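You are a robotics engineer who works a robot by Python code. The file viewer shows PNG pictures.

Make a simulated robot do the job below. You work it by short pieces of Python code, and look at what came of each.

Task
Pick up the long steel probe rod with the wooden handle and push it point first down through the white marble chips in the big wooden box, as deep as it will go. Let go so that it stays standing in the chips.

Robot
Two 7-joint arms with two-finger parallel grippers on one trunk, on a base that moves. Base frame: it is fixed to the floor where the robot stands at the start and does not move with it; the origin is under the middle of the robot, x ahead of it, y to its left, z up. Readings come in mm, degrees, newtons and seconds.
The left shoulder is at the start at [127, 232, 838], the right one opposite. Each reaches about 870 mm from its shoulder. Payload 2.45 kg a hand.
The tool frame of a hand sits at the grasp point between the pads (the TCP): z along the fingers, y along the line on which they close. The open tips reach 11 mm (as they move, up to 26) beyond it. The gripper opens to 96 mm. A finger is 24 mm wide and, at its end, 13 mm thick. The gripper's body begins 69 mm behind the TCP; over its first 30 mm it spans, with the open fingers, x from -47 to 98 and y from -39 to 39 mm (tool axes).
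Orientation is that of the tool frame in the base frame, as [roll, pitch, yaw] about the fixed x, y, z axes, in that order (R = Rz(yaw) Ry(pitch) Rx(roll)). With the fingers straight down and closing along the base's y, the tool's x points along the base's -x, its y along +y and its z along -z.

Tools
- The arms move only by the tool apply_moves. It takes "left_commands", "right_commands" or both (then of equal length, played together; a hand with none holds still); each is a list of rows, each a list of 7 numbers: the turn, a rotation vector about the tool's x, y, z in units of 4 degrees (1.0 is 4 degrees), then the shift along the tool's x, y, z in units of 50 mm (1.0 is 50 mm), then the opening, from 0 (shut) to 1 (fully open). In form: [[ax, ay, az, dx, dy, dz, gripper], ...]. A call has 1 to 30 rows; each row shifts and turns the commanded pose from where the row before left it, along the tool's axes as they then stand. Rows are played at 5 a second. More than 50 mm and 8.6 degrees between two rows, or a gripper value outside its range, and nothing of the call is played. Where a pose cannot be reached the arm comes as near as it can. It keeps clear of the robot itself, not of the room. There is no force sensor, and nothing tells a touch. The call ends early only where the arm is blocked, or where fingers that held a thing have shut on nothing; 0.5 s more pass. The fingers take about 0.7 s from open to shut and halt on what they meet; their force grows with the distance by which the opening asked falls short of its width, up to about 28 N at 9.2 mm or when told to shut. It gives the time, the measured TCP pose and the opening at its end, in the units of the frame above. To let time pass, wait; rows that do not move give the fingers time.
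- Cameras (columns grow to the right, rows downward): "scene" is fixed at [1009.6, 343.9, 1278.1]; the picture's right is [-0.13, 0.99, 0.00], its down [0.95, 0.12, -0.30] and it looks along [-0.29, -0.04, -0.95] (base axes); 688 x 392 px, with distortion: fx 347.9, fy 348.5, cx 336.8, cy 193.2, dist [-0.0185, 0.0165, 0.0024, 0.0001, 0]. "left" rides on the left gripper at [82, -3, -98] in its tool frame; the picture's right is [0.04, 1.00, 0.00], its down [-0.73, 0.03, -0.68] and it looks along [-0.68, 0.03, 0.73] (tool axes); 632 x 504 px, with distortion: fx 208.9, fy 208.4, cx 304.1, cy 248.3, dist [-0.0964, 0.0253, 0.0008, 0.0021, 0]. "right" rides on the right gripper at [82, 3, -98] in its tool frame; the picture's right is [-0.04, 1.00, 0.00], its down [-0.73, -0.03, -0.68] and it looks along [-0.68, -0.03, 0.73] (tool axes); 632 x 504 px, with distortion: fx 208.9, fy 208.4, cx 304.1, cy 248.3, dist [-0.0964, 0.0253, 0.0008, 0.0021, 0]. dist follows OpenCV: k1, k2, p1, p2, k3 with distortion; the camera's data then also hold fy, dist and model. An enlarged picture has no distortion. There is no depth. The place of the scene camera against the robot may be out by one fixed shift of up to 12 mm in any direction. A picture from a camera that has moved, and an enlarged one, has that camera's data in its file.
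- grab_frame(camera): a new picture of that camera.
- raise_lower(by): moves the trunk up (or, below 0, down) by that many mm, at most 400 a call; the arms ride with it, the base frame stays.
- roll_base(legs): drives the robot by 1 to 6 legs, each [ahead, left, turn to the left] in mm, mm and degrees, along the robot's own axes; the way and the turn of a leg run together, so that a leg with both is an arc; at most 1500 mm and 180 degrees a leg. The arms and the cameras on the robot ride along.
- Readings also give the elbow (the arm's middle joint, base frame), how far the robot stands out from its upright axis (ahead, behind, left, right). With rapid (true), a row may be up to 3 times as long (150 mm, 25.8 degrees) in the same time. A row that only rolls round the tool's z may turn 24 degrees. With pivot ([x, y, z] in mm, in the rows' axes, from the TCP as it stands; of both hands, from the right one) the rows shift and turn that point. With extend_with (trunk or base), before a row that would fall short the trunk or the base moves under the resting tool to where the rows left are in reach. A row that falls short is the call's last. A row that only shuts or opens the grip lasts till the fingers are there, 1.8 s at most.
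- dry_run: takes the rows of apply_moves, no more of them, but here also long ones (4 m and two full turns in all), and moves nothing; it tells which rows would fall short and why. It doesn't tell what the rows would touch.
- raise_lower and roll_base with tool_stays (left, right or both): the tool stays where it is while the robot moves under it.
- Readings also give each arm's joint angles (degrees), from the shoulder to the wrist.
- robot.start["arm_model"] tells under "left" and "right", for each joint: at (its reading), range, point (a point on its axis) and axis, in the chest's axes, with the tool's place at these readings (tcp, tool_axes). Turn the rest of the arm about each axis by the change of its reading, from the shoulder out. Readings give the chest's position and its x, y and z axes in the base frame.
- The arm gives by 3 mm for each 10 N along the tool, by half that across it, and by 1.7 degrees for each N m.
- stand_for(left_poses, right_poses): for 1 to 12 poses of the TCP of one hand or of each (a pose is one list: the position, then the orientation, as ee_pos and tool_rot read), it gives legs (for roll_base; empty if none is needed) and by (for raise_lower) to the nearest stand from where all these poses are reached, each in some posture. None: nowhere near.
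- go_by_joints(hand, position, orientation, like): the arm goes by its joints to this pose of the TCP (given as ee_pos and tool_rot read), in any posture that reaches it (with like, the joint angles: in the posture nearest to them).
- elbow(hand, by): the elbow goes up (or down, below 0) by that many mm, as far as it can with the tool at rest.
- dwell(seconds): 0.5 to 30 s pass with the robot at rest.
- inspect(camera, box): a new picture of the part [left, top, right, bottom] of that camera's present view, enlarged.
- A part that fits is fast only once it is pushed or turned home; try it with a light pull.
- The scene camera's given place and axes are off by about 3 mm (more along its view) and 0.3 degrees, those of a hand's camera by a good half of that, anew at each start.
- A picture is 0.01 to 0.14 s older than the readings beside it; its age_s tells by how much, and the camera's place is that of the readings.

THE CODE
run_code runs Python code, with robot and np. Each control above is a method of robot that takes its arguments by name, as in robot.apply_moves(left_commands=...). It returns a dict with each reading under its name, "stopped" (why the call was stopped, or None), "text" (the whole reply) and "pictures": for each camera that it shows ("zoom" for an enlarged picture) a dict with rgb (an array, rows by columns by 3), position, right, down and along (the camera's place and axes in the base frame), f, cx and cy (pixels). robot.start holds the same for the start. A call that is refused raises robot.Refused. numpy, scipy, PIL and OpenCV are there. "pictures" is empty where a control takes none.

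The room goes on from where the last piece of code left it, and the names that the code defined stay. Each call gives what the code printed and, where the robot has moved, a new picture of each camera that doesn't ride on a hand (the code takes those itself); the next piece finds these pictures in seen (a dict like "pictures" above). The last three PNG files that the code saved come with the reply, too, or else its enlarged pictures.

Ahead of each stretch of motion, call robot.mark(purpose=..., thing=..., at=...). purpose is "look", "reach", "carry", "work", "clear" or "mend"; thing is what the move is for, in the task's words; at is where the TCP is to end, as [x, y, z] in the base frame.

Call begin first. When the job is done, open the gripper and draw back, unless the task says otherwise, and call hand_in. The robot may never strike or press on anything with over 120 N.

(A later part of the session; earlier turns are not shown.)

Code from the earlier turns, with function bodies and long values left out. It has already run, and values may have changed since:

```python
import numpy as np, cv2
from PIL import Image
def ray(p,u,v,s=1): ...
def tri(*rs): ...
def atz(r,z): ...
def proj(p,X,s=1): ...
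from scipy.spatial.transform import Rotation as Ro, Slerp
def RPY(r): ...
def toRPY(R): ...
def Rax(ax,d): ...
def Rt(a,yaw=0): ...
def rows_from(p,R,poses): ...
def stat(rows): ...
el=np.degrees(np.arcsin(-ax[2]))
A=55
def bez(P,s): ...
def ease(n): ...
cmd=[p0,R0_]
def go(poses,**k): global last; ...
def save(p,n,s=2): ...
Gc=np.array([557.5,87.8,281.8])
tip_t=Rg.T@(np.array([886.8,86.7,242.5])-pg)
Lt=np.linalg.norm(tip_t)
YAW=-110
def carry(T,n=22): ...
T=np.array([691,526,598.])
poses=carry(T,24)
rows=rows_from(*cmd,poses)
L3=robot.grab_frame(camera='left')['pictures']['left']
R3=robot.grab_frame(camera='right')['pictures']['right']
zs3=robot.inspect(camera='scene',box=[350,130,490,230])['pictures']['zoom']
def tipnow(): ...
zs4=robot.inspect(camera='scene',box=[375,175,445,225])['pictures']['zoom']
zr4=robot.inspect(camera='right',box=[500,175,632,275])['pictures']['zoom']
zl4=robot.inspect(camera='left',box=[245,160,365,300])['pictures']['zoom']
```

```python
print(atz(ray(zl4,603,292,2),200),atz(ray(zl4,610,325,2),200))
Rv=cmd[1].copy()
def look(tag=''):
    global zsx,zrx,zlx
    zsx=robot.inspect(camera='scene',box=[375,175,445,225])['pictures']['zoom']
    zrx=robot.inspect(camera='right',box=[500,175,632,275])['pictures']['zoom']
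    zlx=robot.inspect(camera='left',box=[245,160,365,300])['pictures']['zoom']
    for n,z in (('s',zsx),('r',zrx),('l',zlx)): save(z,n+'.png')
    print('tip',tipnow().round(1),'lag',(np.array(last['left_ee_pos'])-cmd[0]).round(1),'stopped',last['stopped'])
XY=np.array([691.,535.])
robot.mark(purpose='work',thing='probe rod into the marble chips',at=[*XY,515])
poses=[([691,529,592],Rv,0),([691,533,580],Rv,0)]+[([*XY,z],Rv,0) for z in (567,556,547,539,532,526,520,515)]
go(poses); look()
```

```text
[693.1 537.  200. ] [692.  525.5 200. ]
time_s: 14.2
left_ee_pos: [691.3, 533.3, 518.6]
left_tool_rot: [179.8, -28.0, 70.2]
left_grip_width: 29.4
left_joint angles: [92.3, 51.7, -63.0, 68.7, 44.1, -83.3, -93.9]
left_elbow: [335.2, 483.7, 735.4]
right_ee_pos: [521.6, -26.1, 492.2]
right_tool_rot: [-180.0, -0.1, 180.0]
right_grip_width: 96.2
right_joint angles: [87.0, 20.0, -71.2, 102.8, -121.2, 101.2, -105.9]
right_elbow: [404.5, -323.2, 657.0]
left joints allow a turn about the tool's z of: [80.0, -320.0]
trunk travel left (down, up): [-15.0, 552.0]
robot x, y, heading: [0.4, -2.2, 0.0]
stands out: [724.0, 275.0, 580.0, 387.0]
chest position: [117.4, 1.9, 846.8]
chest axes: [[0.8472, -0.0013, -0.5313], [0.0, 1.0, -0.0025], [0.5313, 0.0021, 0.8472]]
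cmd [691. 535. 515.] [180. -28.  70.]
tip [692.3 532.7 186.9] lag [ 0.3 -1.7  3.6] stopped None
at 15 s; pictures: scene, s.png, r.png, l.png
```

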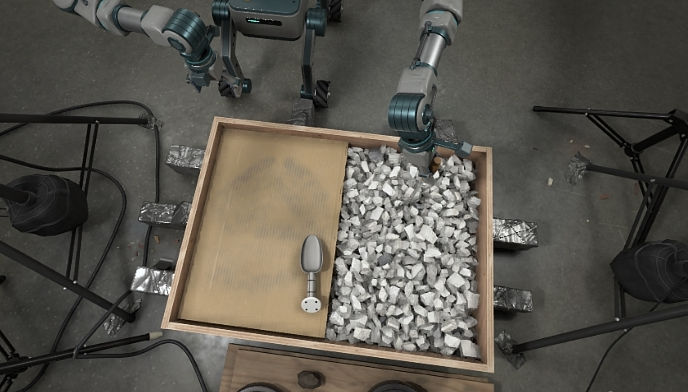

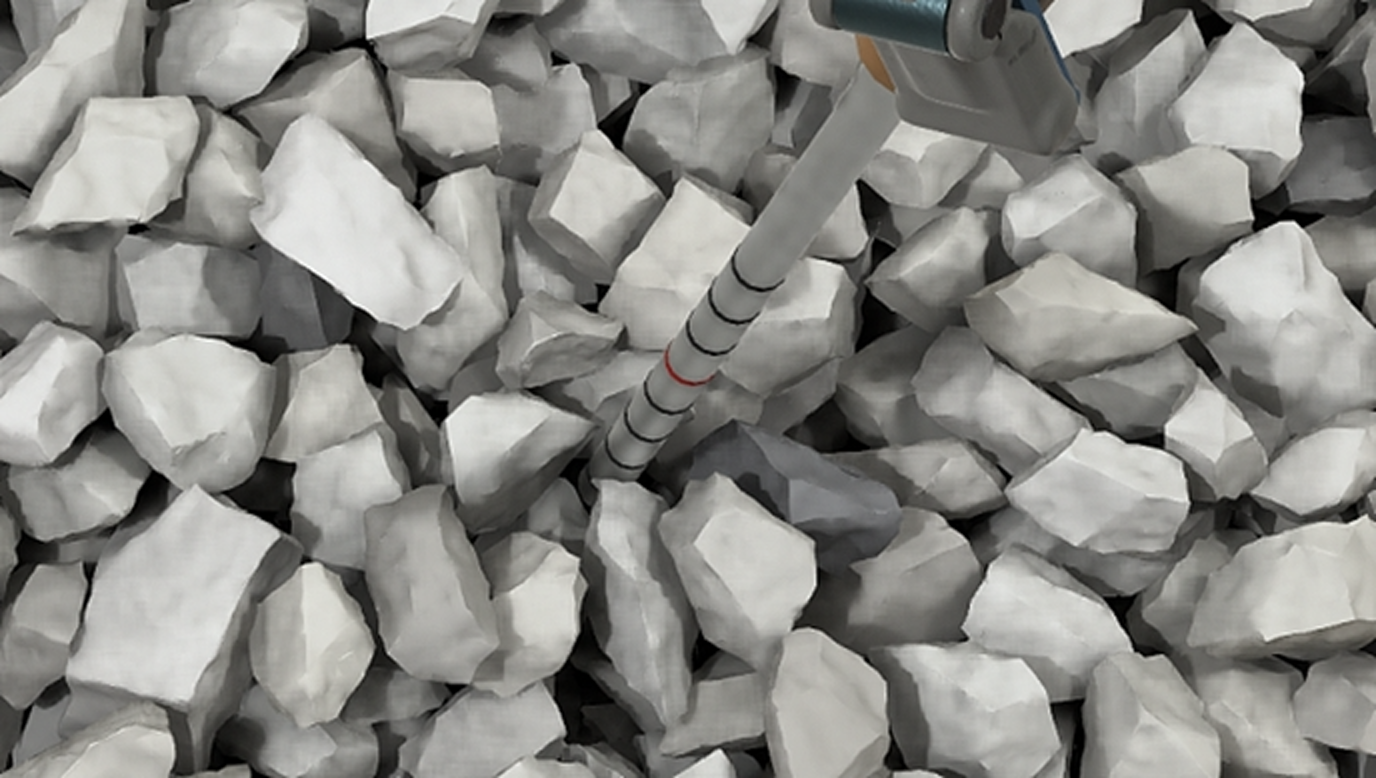

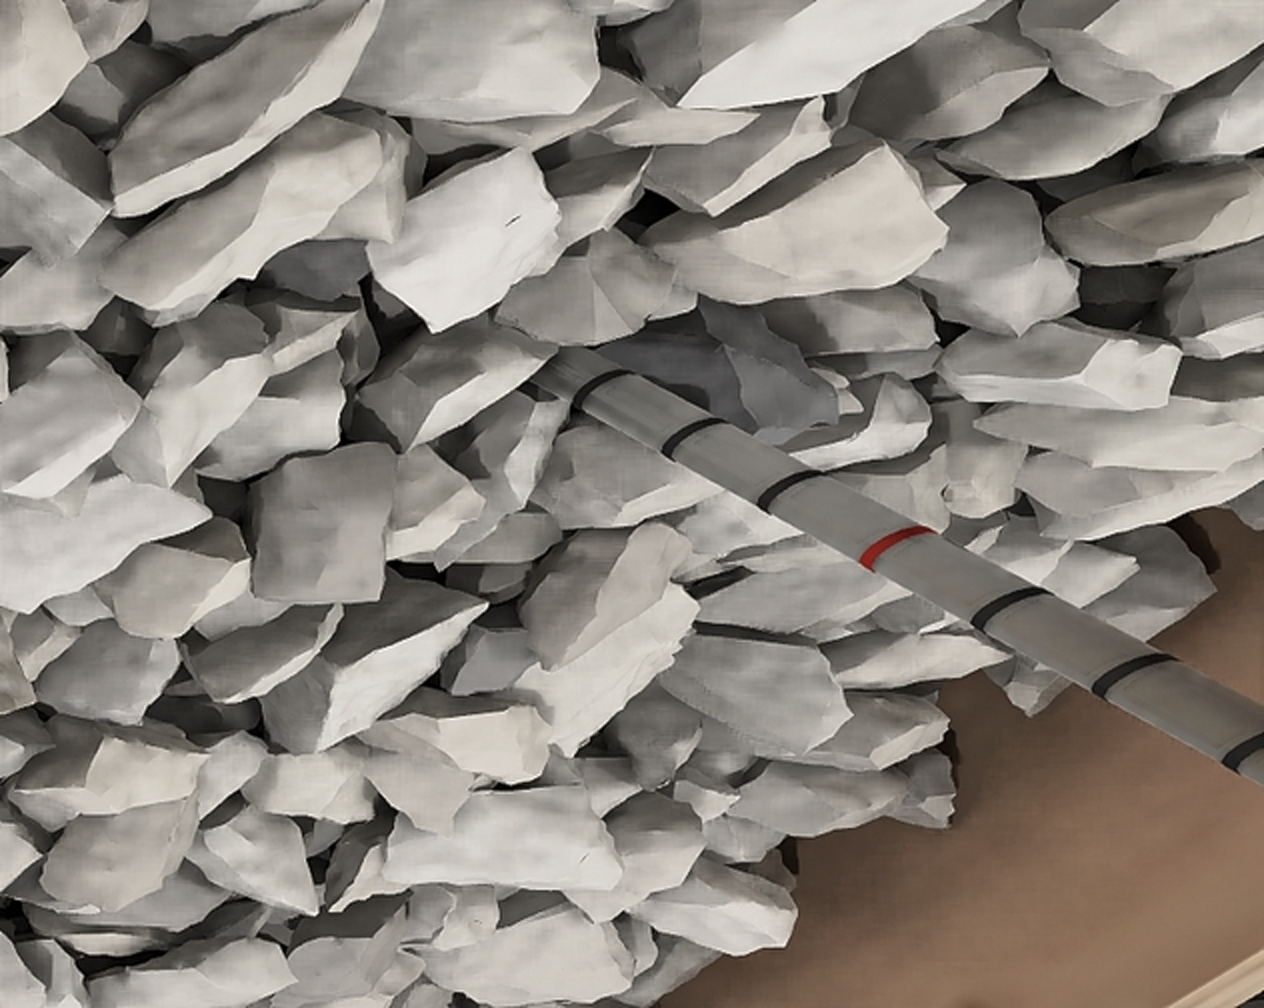

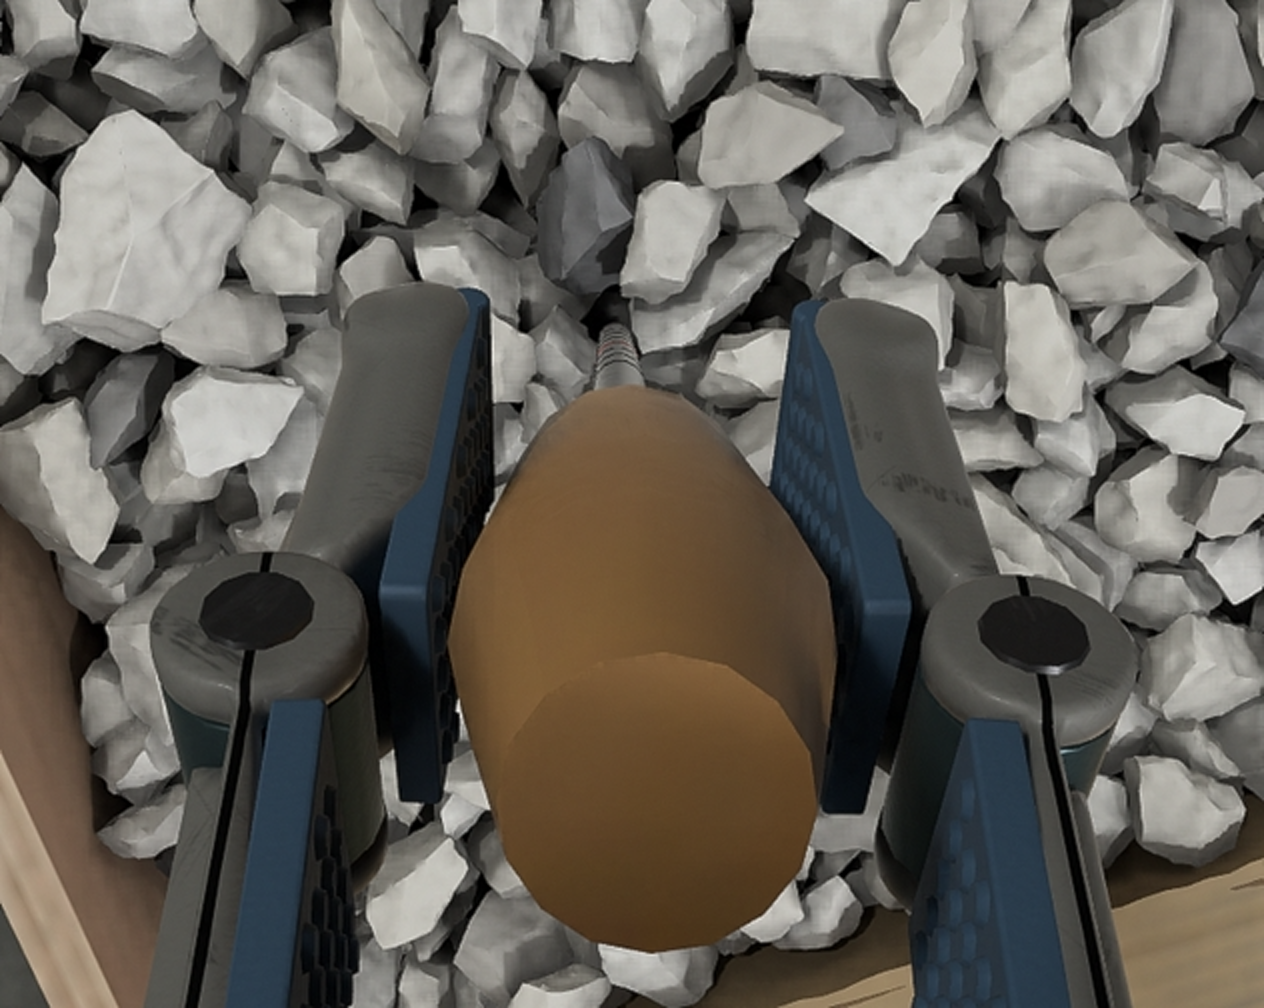

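```python
def buttinfo():
    z=robot.inspect(camera='left',box=[235,170,385,340])['pictures']['zoom']
    h=cv2.cvtColor(z['rgb'],cv2.COLOR_RGB2HSV)
    m=((h[...,0]>8)&(h[...,0]<22)&(h[...,1]>125)&(h[...,2]>40)).astype(np.uint8)
    m=cv2.morphologyEx(m,cv2.MORPH_OPEN,np.ones((5,5)))
    n,lab,st,c=cv2.connectedComponentsWithStats(m); i=1+np.argmax(st[1:,4])
    return st[i]
b0=buttinfo(); print(b0)
def goq(poses,**k):
    global last
    rows=rows_from(cmd[0],cmd[1],poses)
    last=robot.apply_moves(left_commands=rows,**k)
    cmd[0],cmd[1]=np.array(poses[-1][0],float),poses[-1][1]
    lag=np.array(last['left_ee_pos'])-cmd[0]
    print(last['time_s'],last['left_ee_pos'],last['left_tool_rot'],last['left_grip_width'],'lag',lag.round(1),'tip',tipnow().round(1),last['stopped'])
    return lag
robot.mark(purpose='work',thing='probe rod into the marble chips',at=[*XY,450])
for i in range(4):
    z0=cmd[0][2]
    lag=goq([([*XY,z0-dz],Rv,0) for dz in (4,8,12,16)])
    b=buttinfo(); print(b)
    if last['stopped'] or lag[2]>10 or abs(b[1]+b[3]-b0[1]-b0[3])>5: break
look()
```

```text
[  228   164   148   195 20798]
19.7 [691.9, 534.7, 506.4] [179.7, -28.1, 70.3] 29.4 lag [ 0.9 -0.3  7.4] tip [693.6 534.4 174.7] None
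[  231   166   147   181 18988]
tip [693.6 534.4 174.7] lag [ 0.9 -0.3  7.4] stopped None
at 20 s; pictures: scene, s.png, r.png, l.png
```

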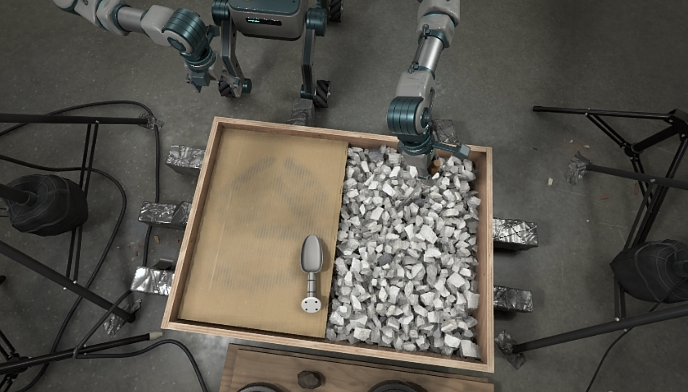

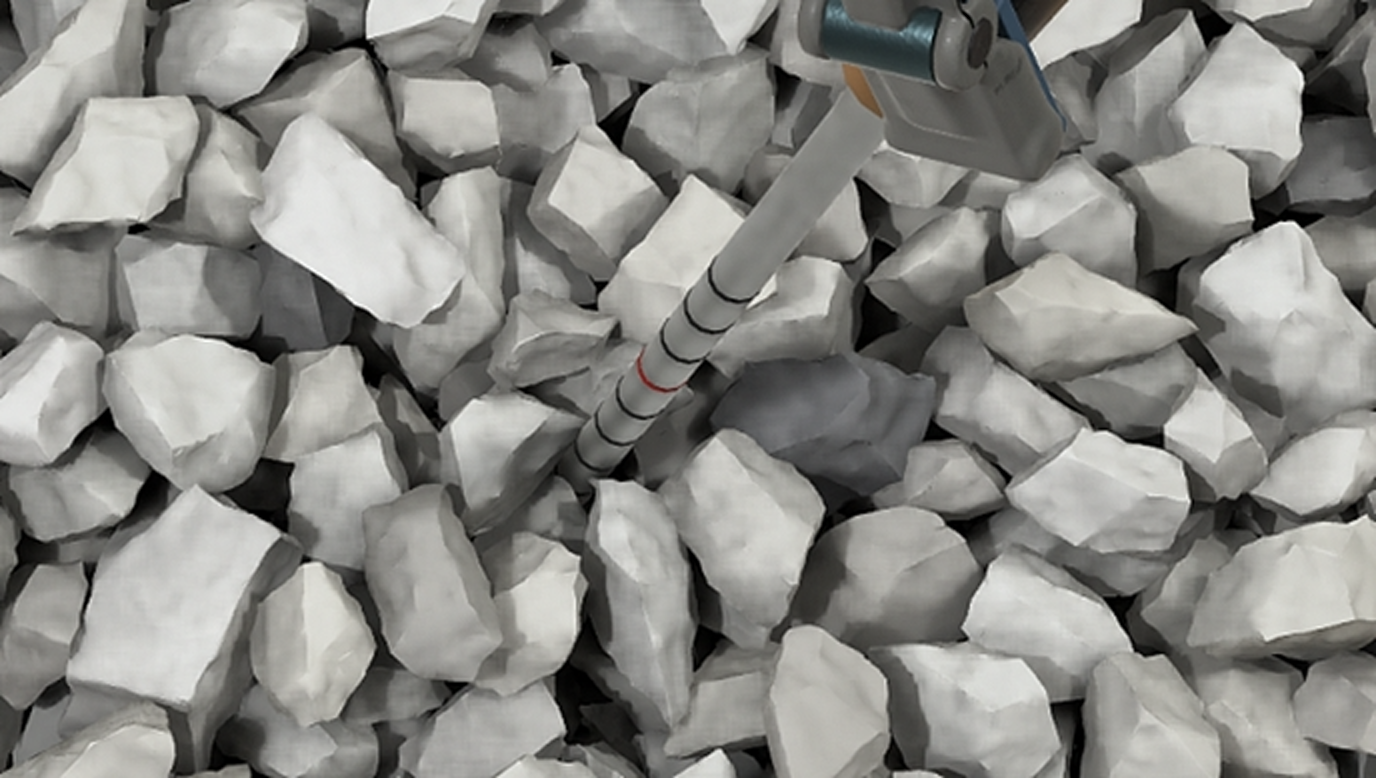

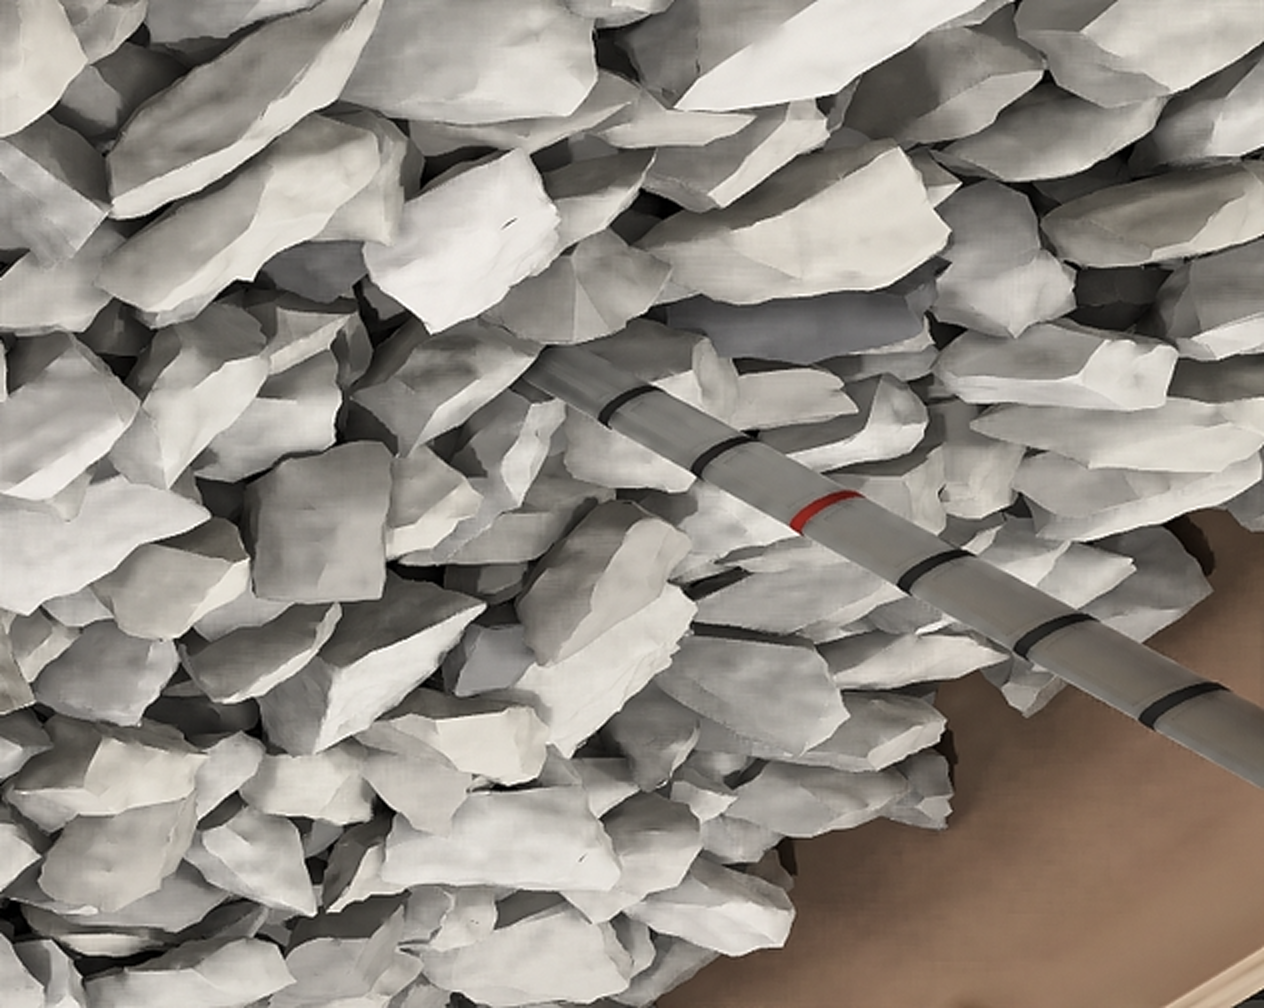

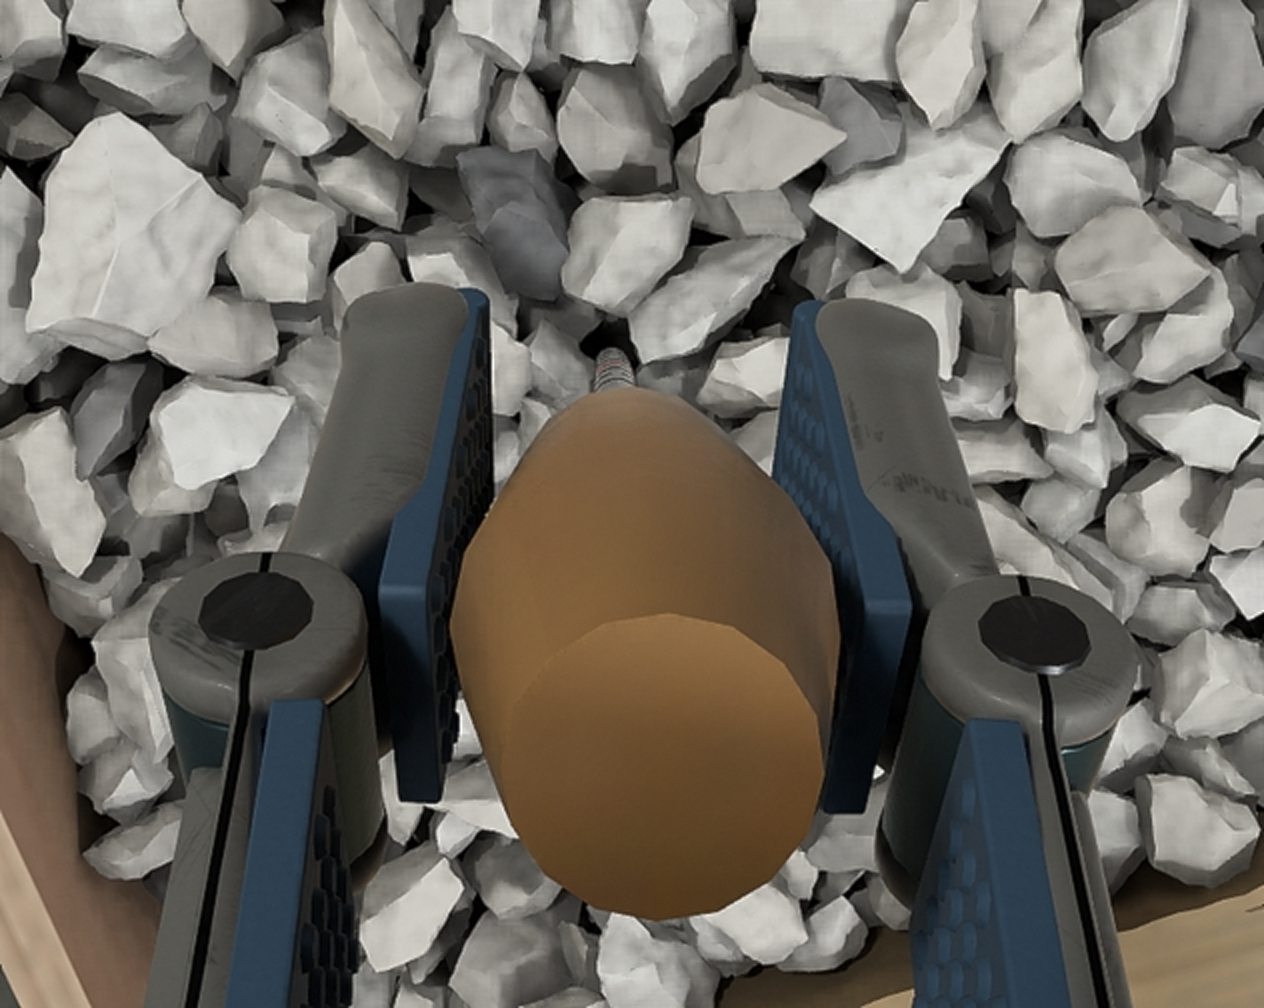

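```python
z0=cmd[0][2]
XY2=np.array([690.,531.])
lag=goq([([*(XY+(XY2-XY)*k/4),z0-3.5*k],Rv,0) for k in (1,2,3,4)]); XY=XY2
look()
```

```text
25.4 [689.9, 531.3, 492.0] [179.5, -28.5, 70.4] 29.4 lag [-0.1  0.3  7. ] tip [693.4 532.9 160.3] None
tip [693.4 532.9 160.3] lag [-0.1  0.3  7. ] stopped None
at 26 s; pictures: scene, s.png, r.png, l.png
```

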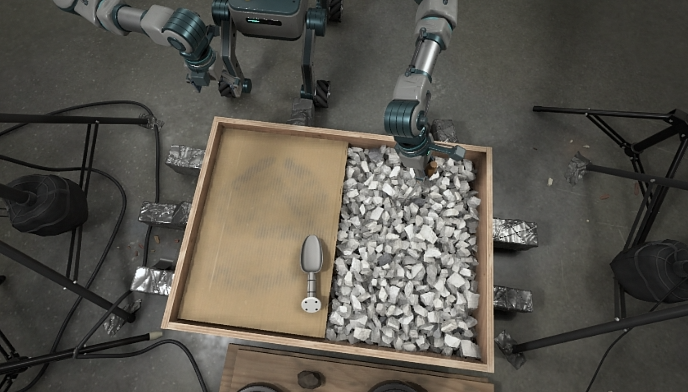

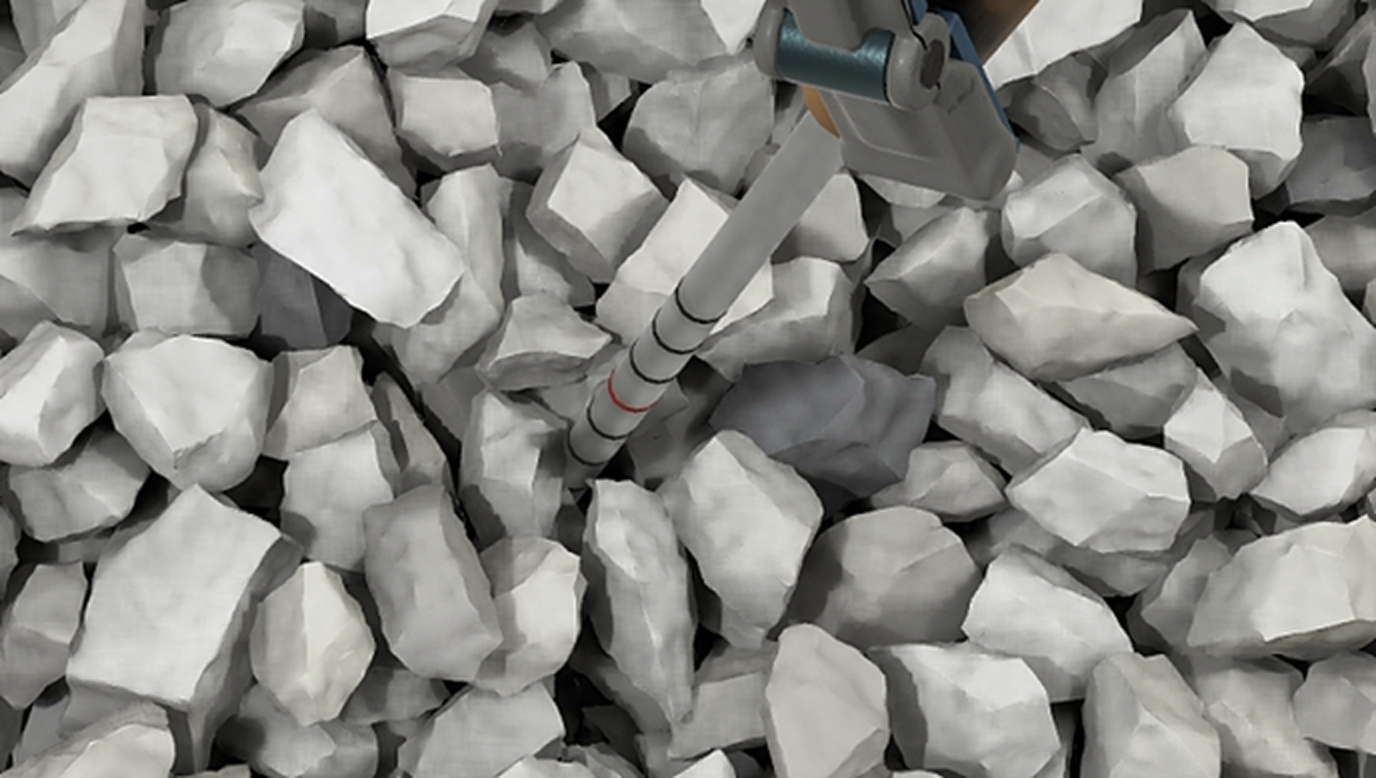

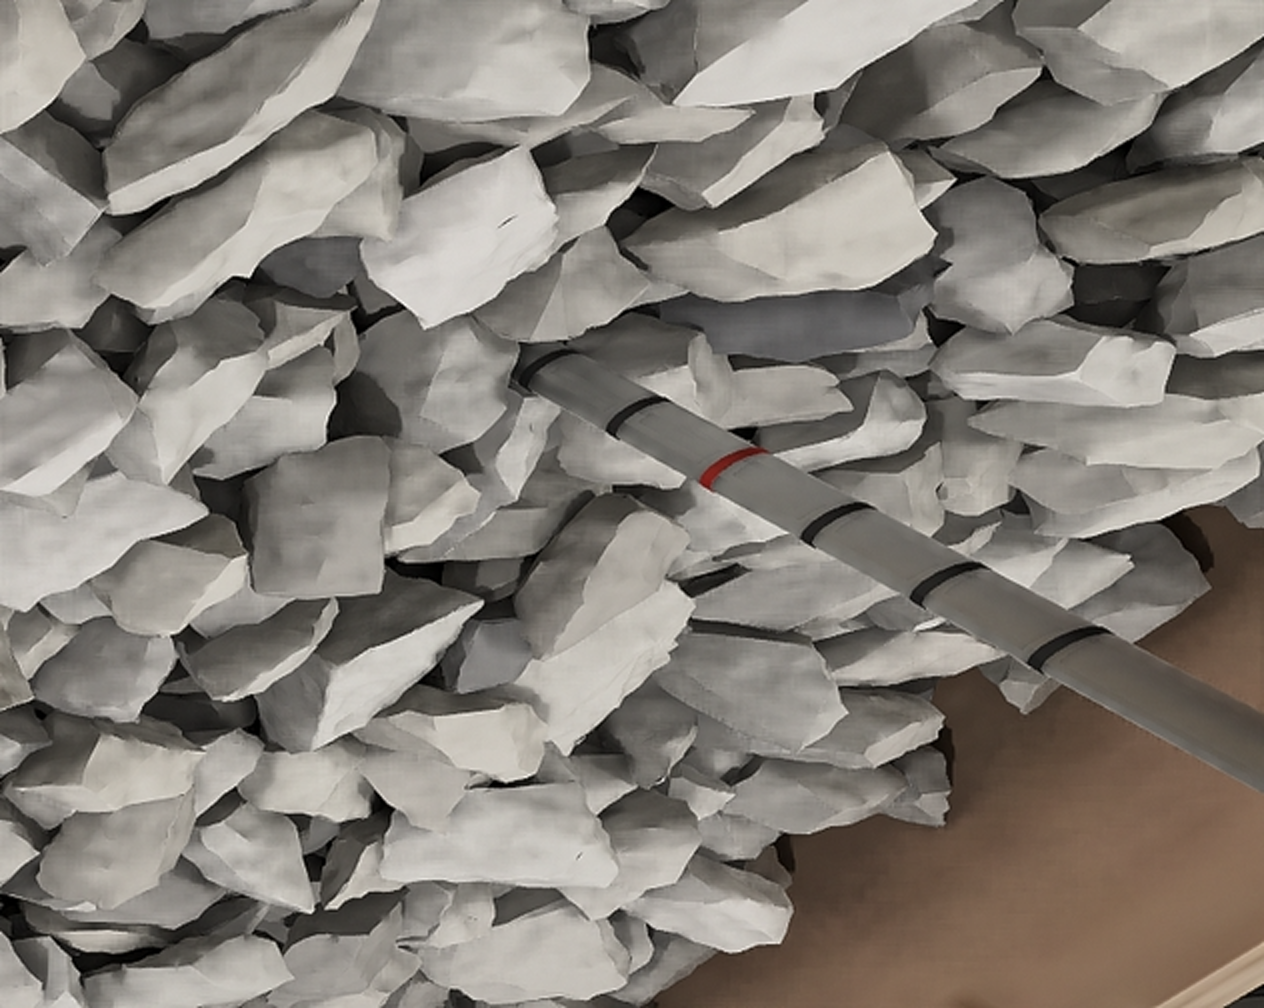

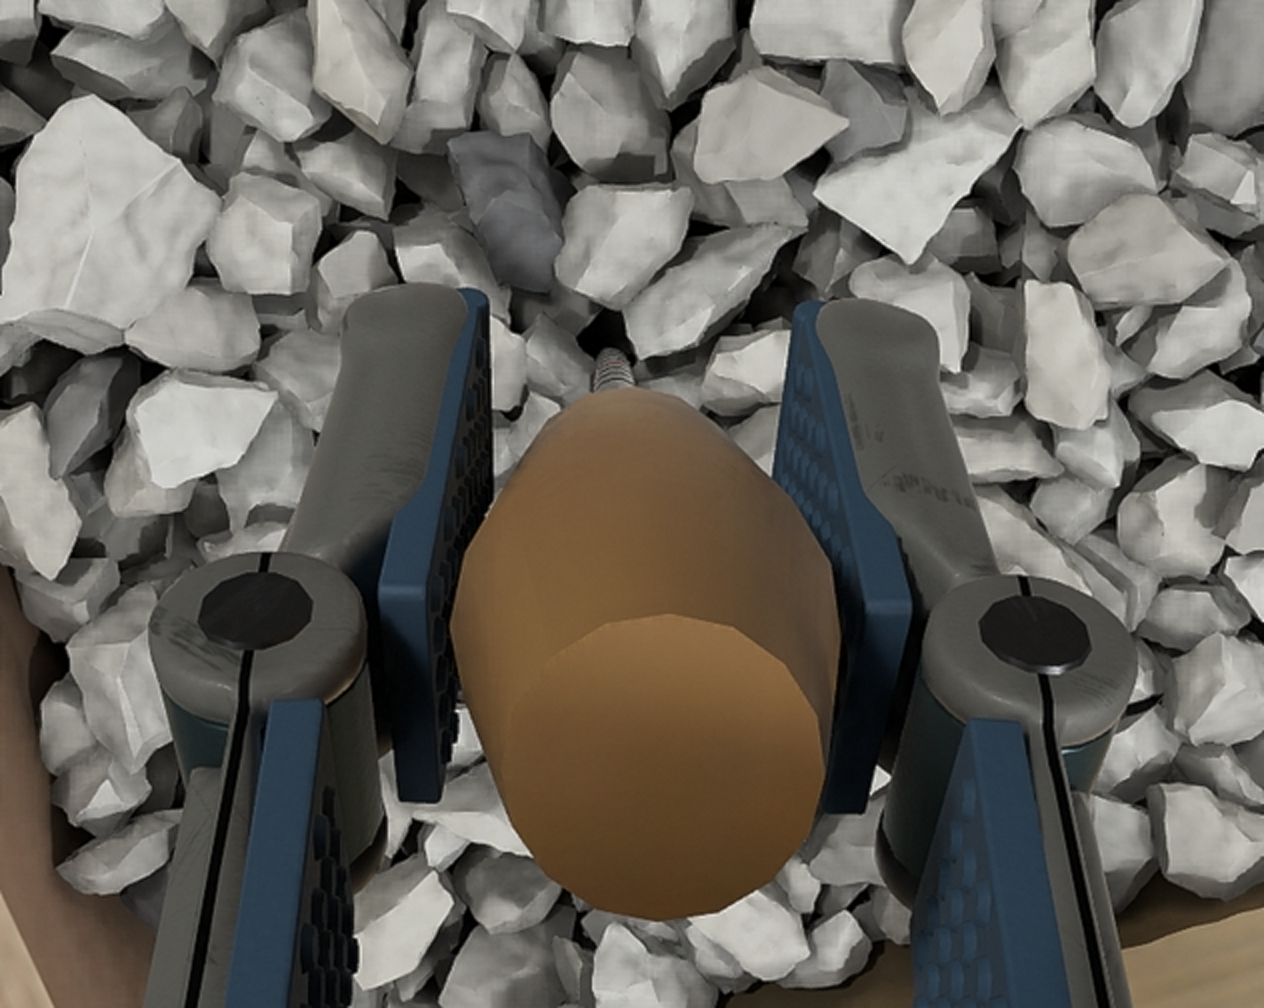

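```python
b0=buttinfo(); print(b0)
for i in range(3):
    z0=cmd[0][2]; XY2=np.array([688.,526.]) if i else np.array([689.,528.])
    lag=goq([([*(XY+(XY2-XY)*k/4),z0-3.75*k],Rv,0) for k in (1,2,3,4)]); XY=XY2
    b=buttinfo(); print(b)
    if last['stopped'] or lag[2]>11 or abs(b[1]+b[3]-b0[1]-b0[3])>6: break
look()
```

```text
[  231   166   148   181 18804]
31.1 [688.6, 526.2, 483.0] [179.3, -28.6, 70.6] 29.4 lag [-0.4 -1.8 13. ] tip [693.2 528.  151.3] None
[  231   169   147   187 19647]
tip [693.2 528.  151.3] lag [-0.4 -1.8 13. ] stopped None
at 32 s; pictures: scene, s.png, r.png, l.png
```

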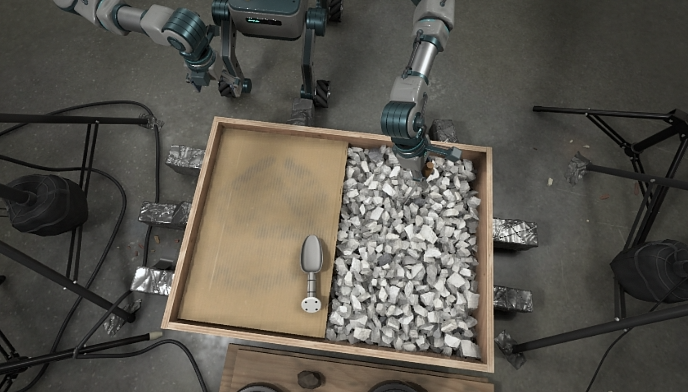

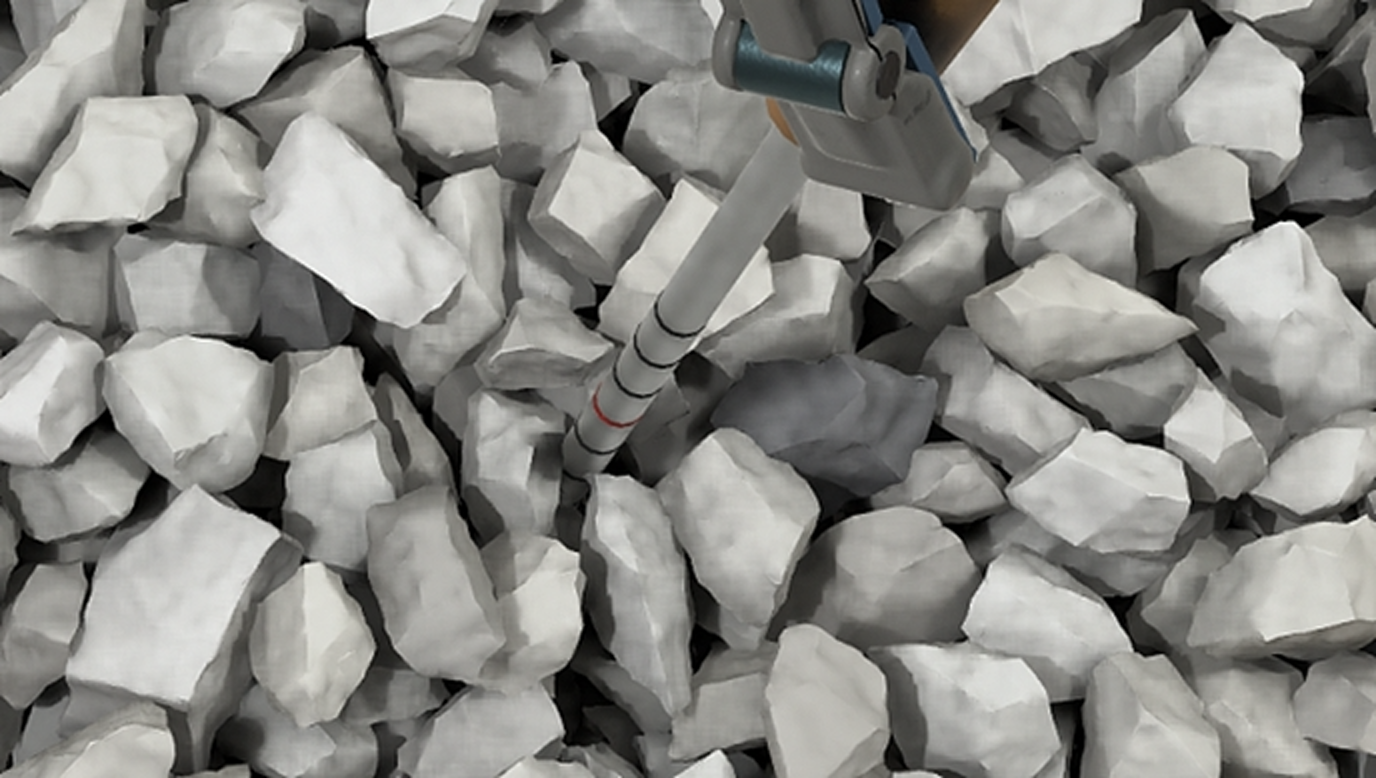

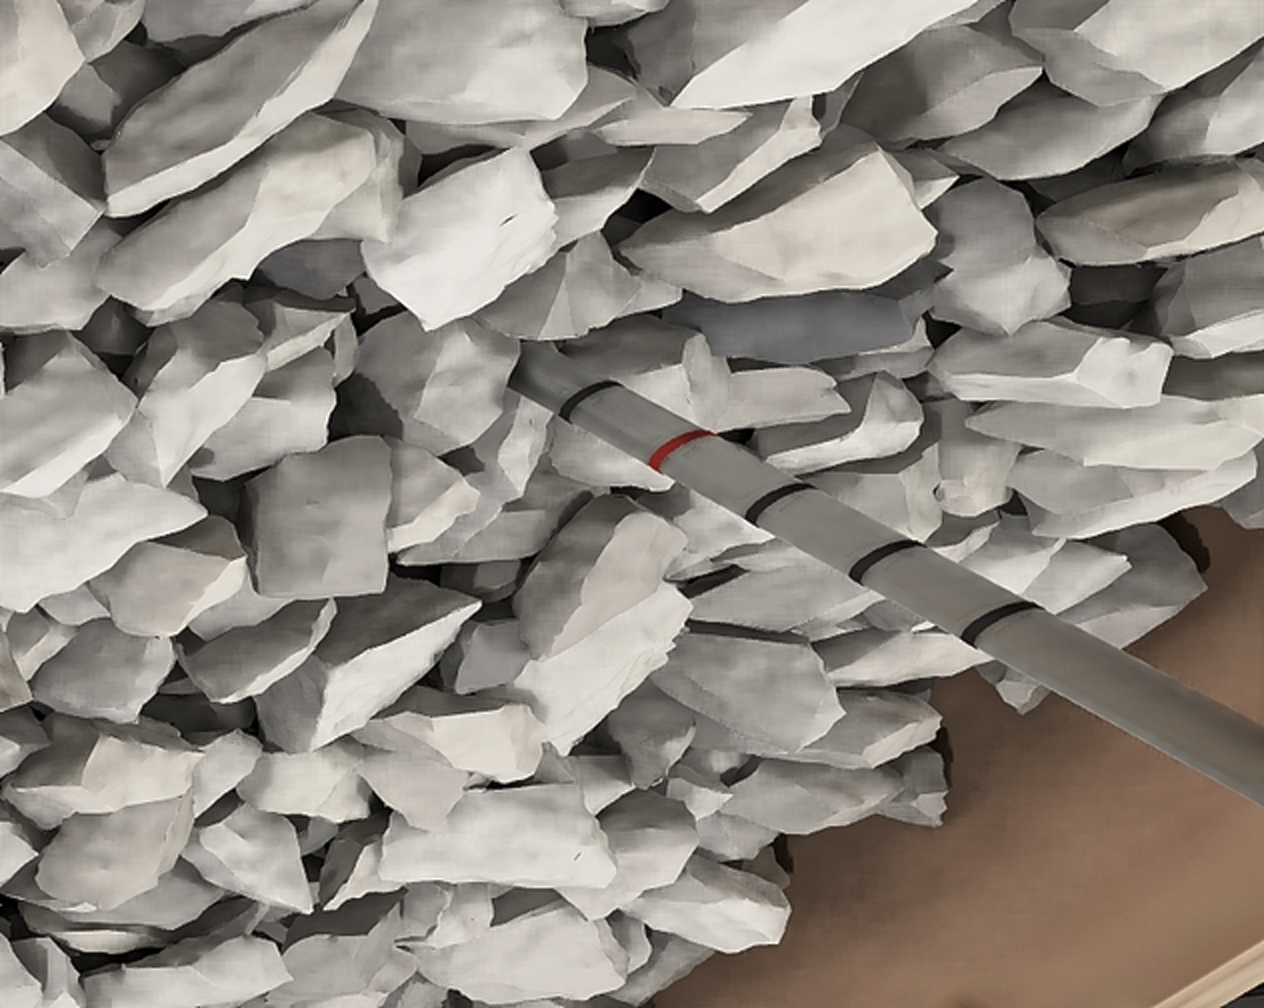

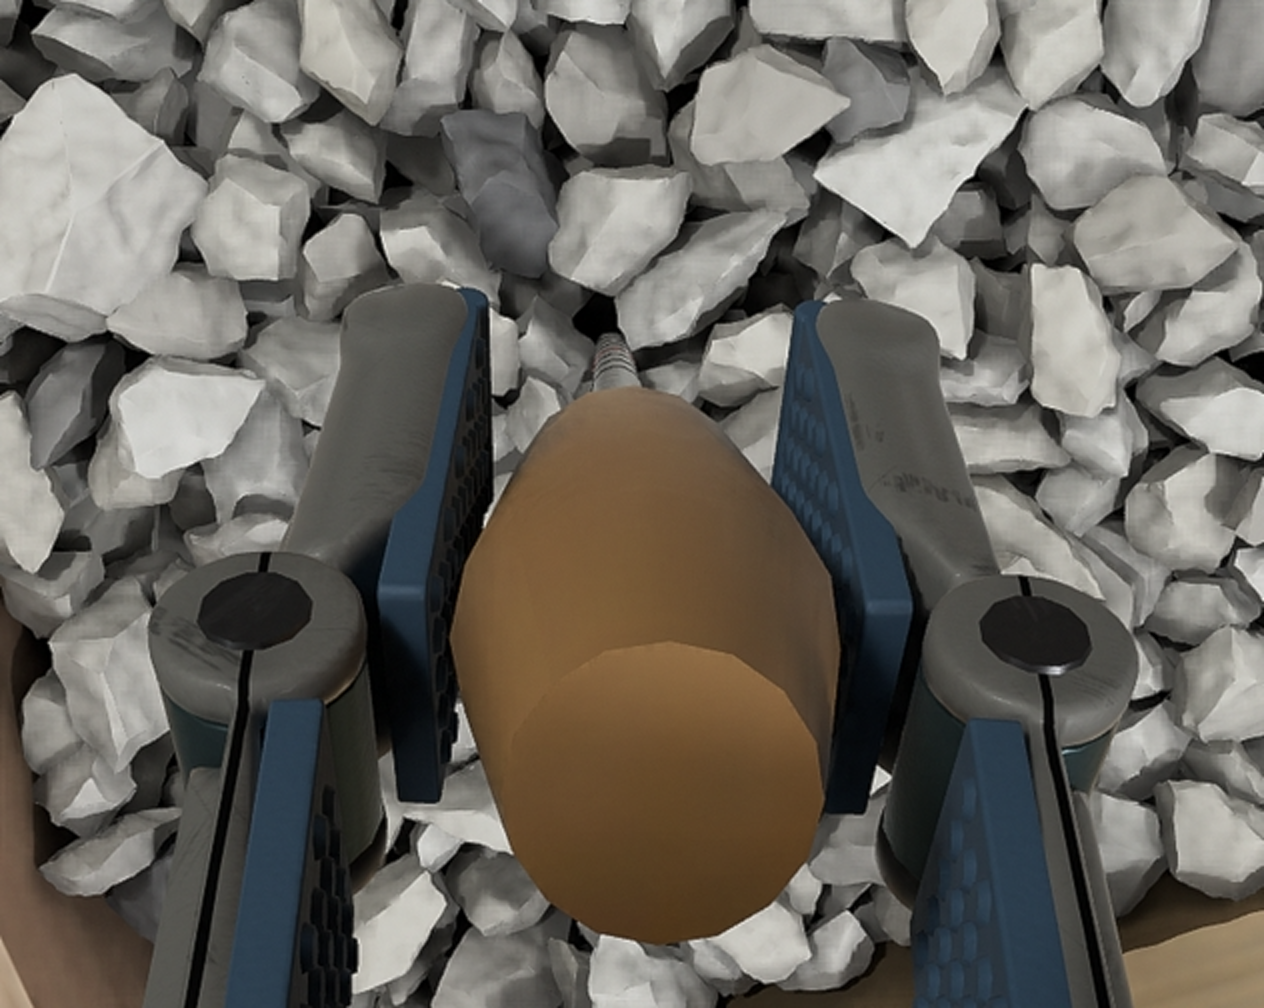

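```python
def boost(z,n,g=.45,marks=()):
    im=(255*(cv2.resize(z['rgb'],None,fx=2,fy=2,interpolation=cv2.INTER_CUBIC)/255.)**g).astype(np.uint8)
    for X in marks:
        u,v=proj(z,X,2); cv2.circle(im,(int(u),int(v)),2,(0,255,0),-1); cv2.putText(im,str(int(X[2])),(int(u)+4,int(v)+4),0,.4,(0,255,0),1)
    Image.fromarray(im).save(n)
c=atz(ray(zs3,1203,171,2),282); print(c)
za=robot.inspect(camera='scene',box=[440,145,500,205])['pictures']['zoom']
boost(za,'a.png',marks=[[c[0],c[1],z] for z in range(282,100,-30)]+[[590,c[1],z] for z in range(282,100,-30)])
zb=robot.inspect(camera='left',box=[100,0,400,200])['pictures']['zoom']; boost(zb,'b.png')
zc_=robot.inspect(camera='scene',box=[315,290,495,375])['pictures']['zoom']; boost(zc_,'c.png')
```

```text
[509.  750.7 282. ]
at 37 s; pictures: a.png, b.png, c.png
```

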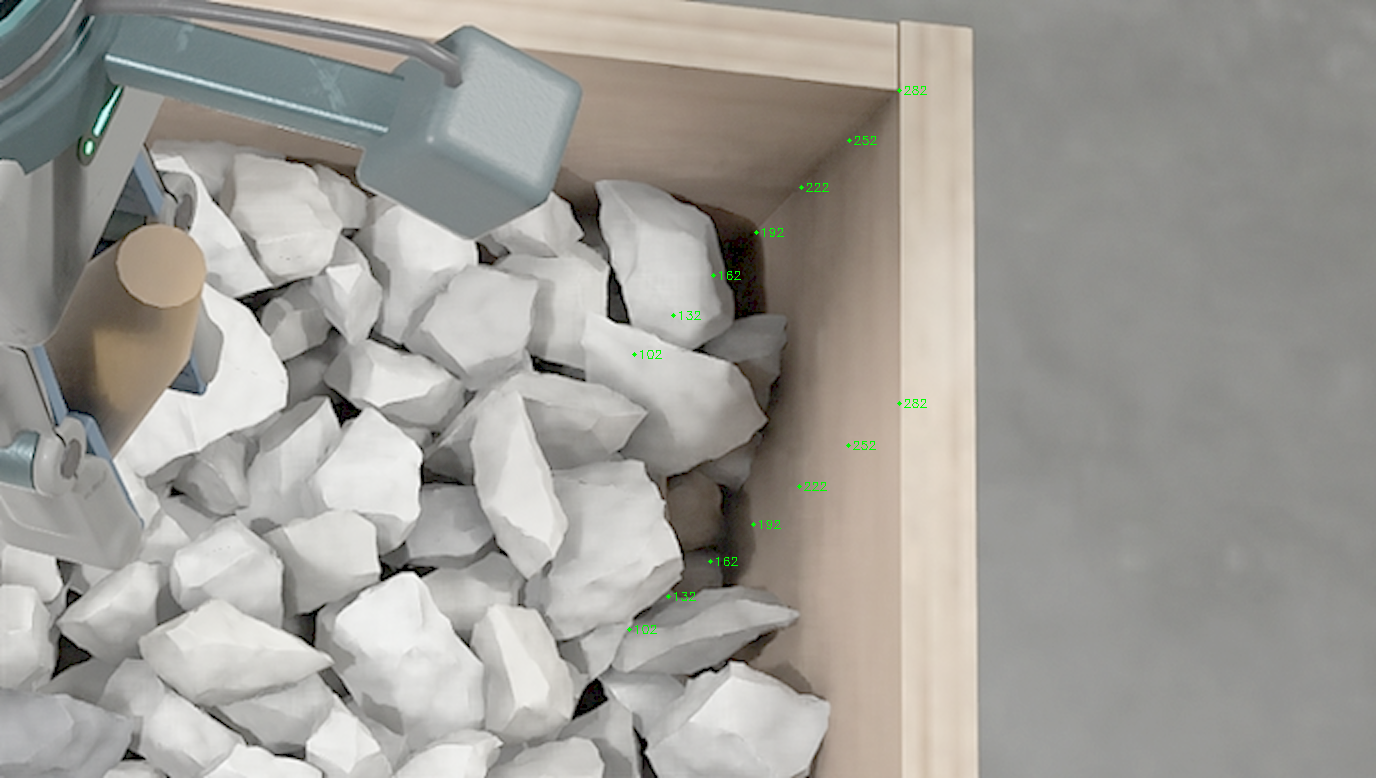

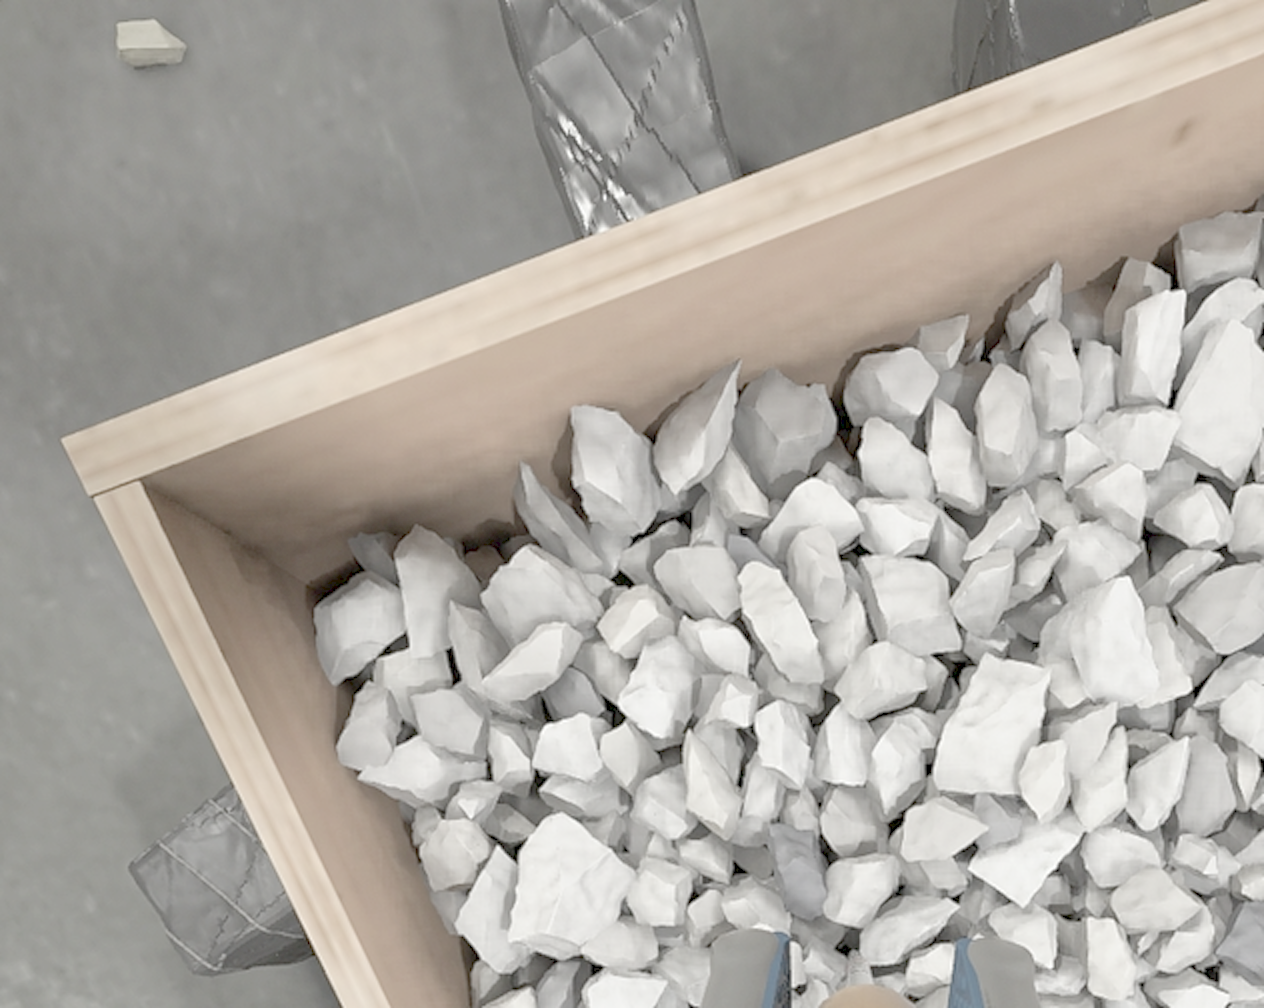

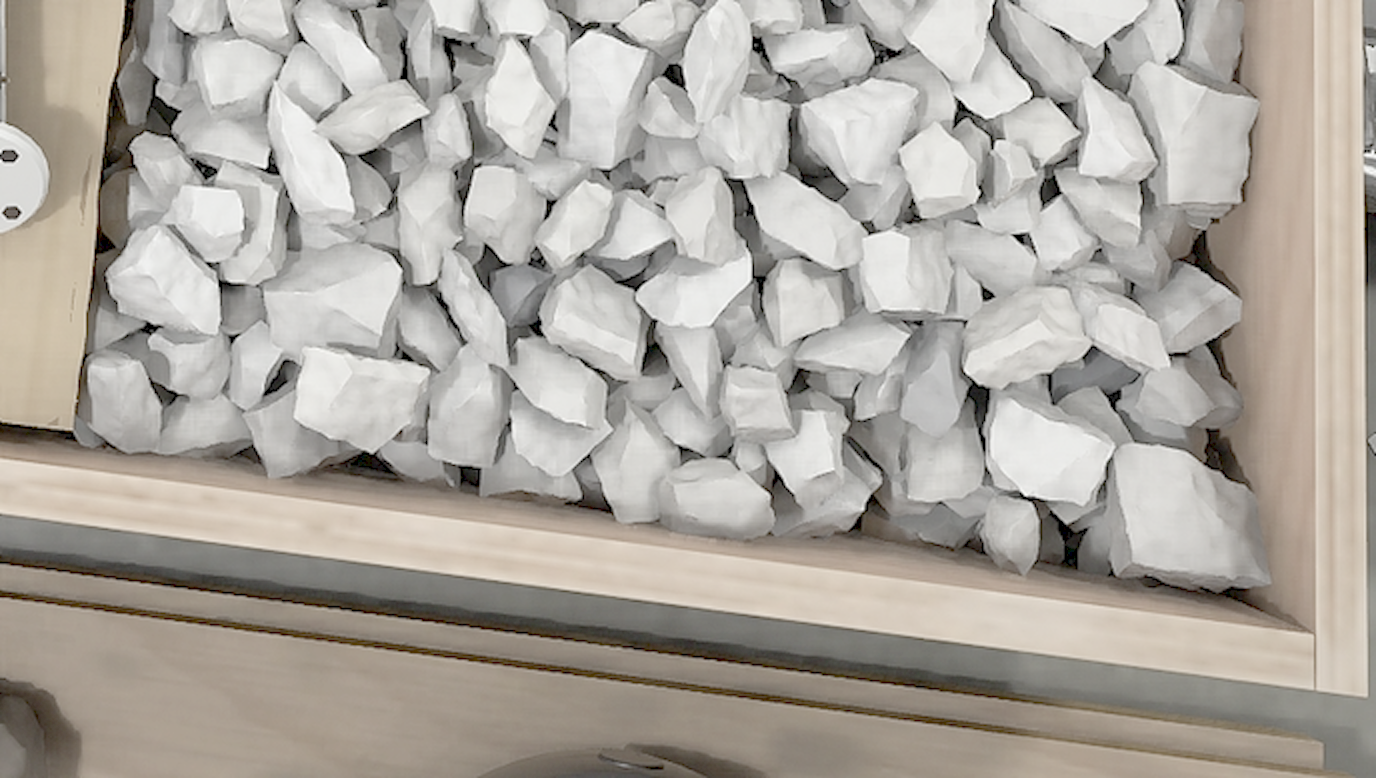

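```python
z0=cmd[0][2]
robot.mark(purpose='work',thing='probe rod into the marble chips',at=[*XY,z0-8])
tw=[7,14,7,0,-7,-14,-7,0]
poses=[([*XY,z0-(k+1)],Rax('z',t)@Rv,0) for k,t in enumerate(tw)]
lag=goq(poses); look()
```

```text
39.1 [687.8, 525.6, 469.3] [179.8, -28.0, 70.3] 29.4 lag [-1.2 -2.4  7.3] tip [688.8 525.  137.6] None
tip [688.8 525.  137.6] lag [-1.2 -2.4  7.3] stopped None
at 40 s; pictures: scene, s.png, r.png, l.png
```

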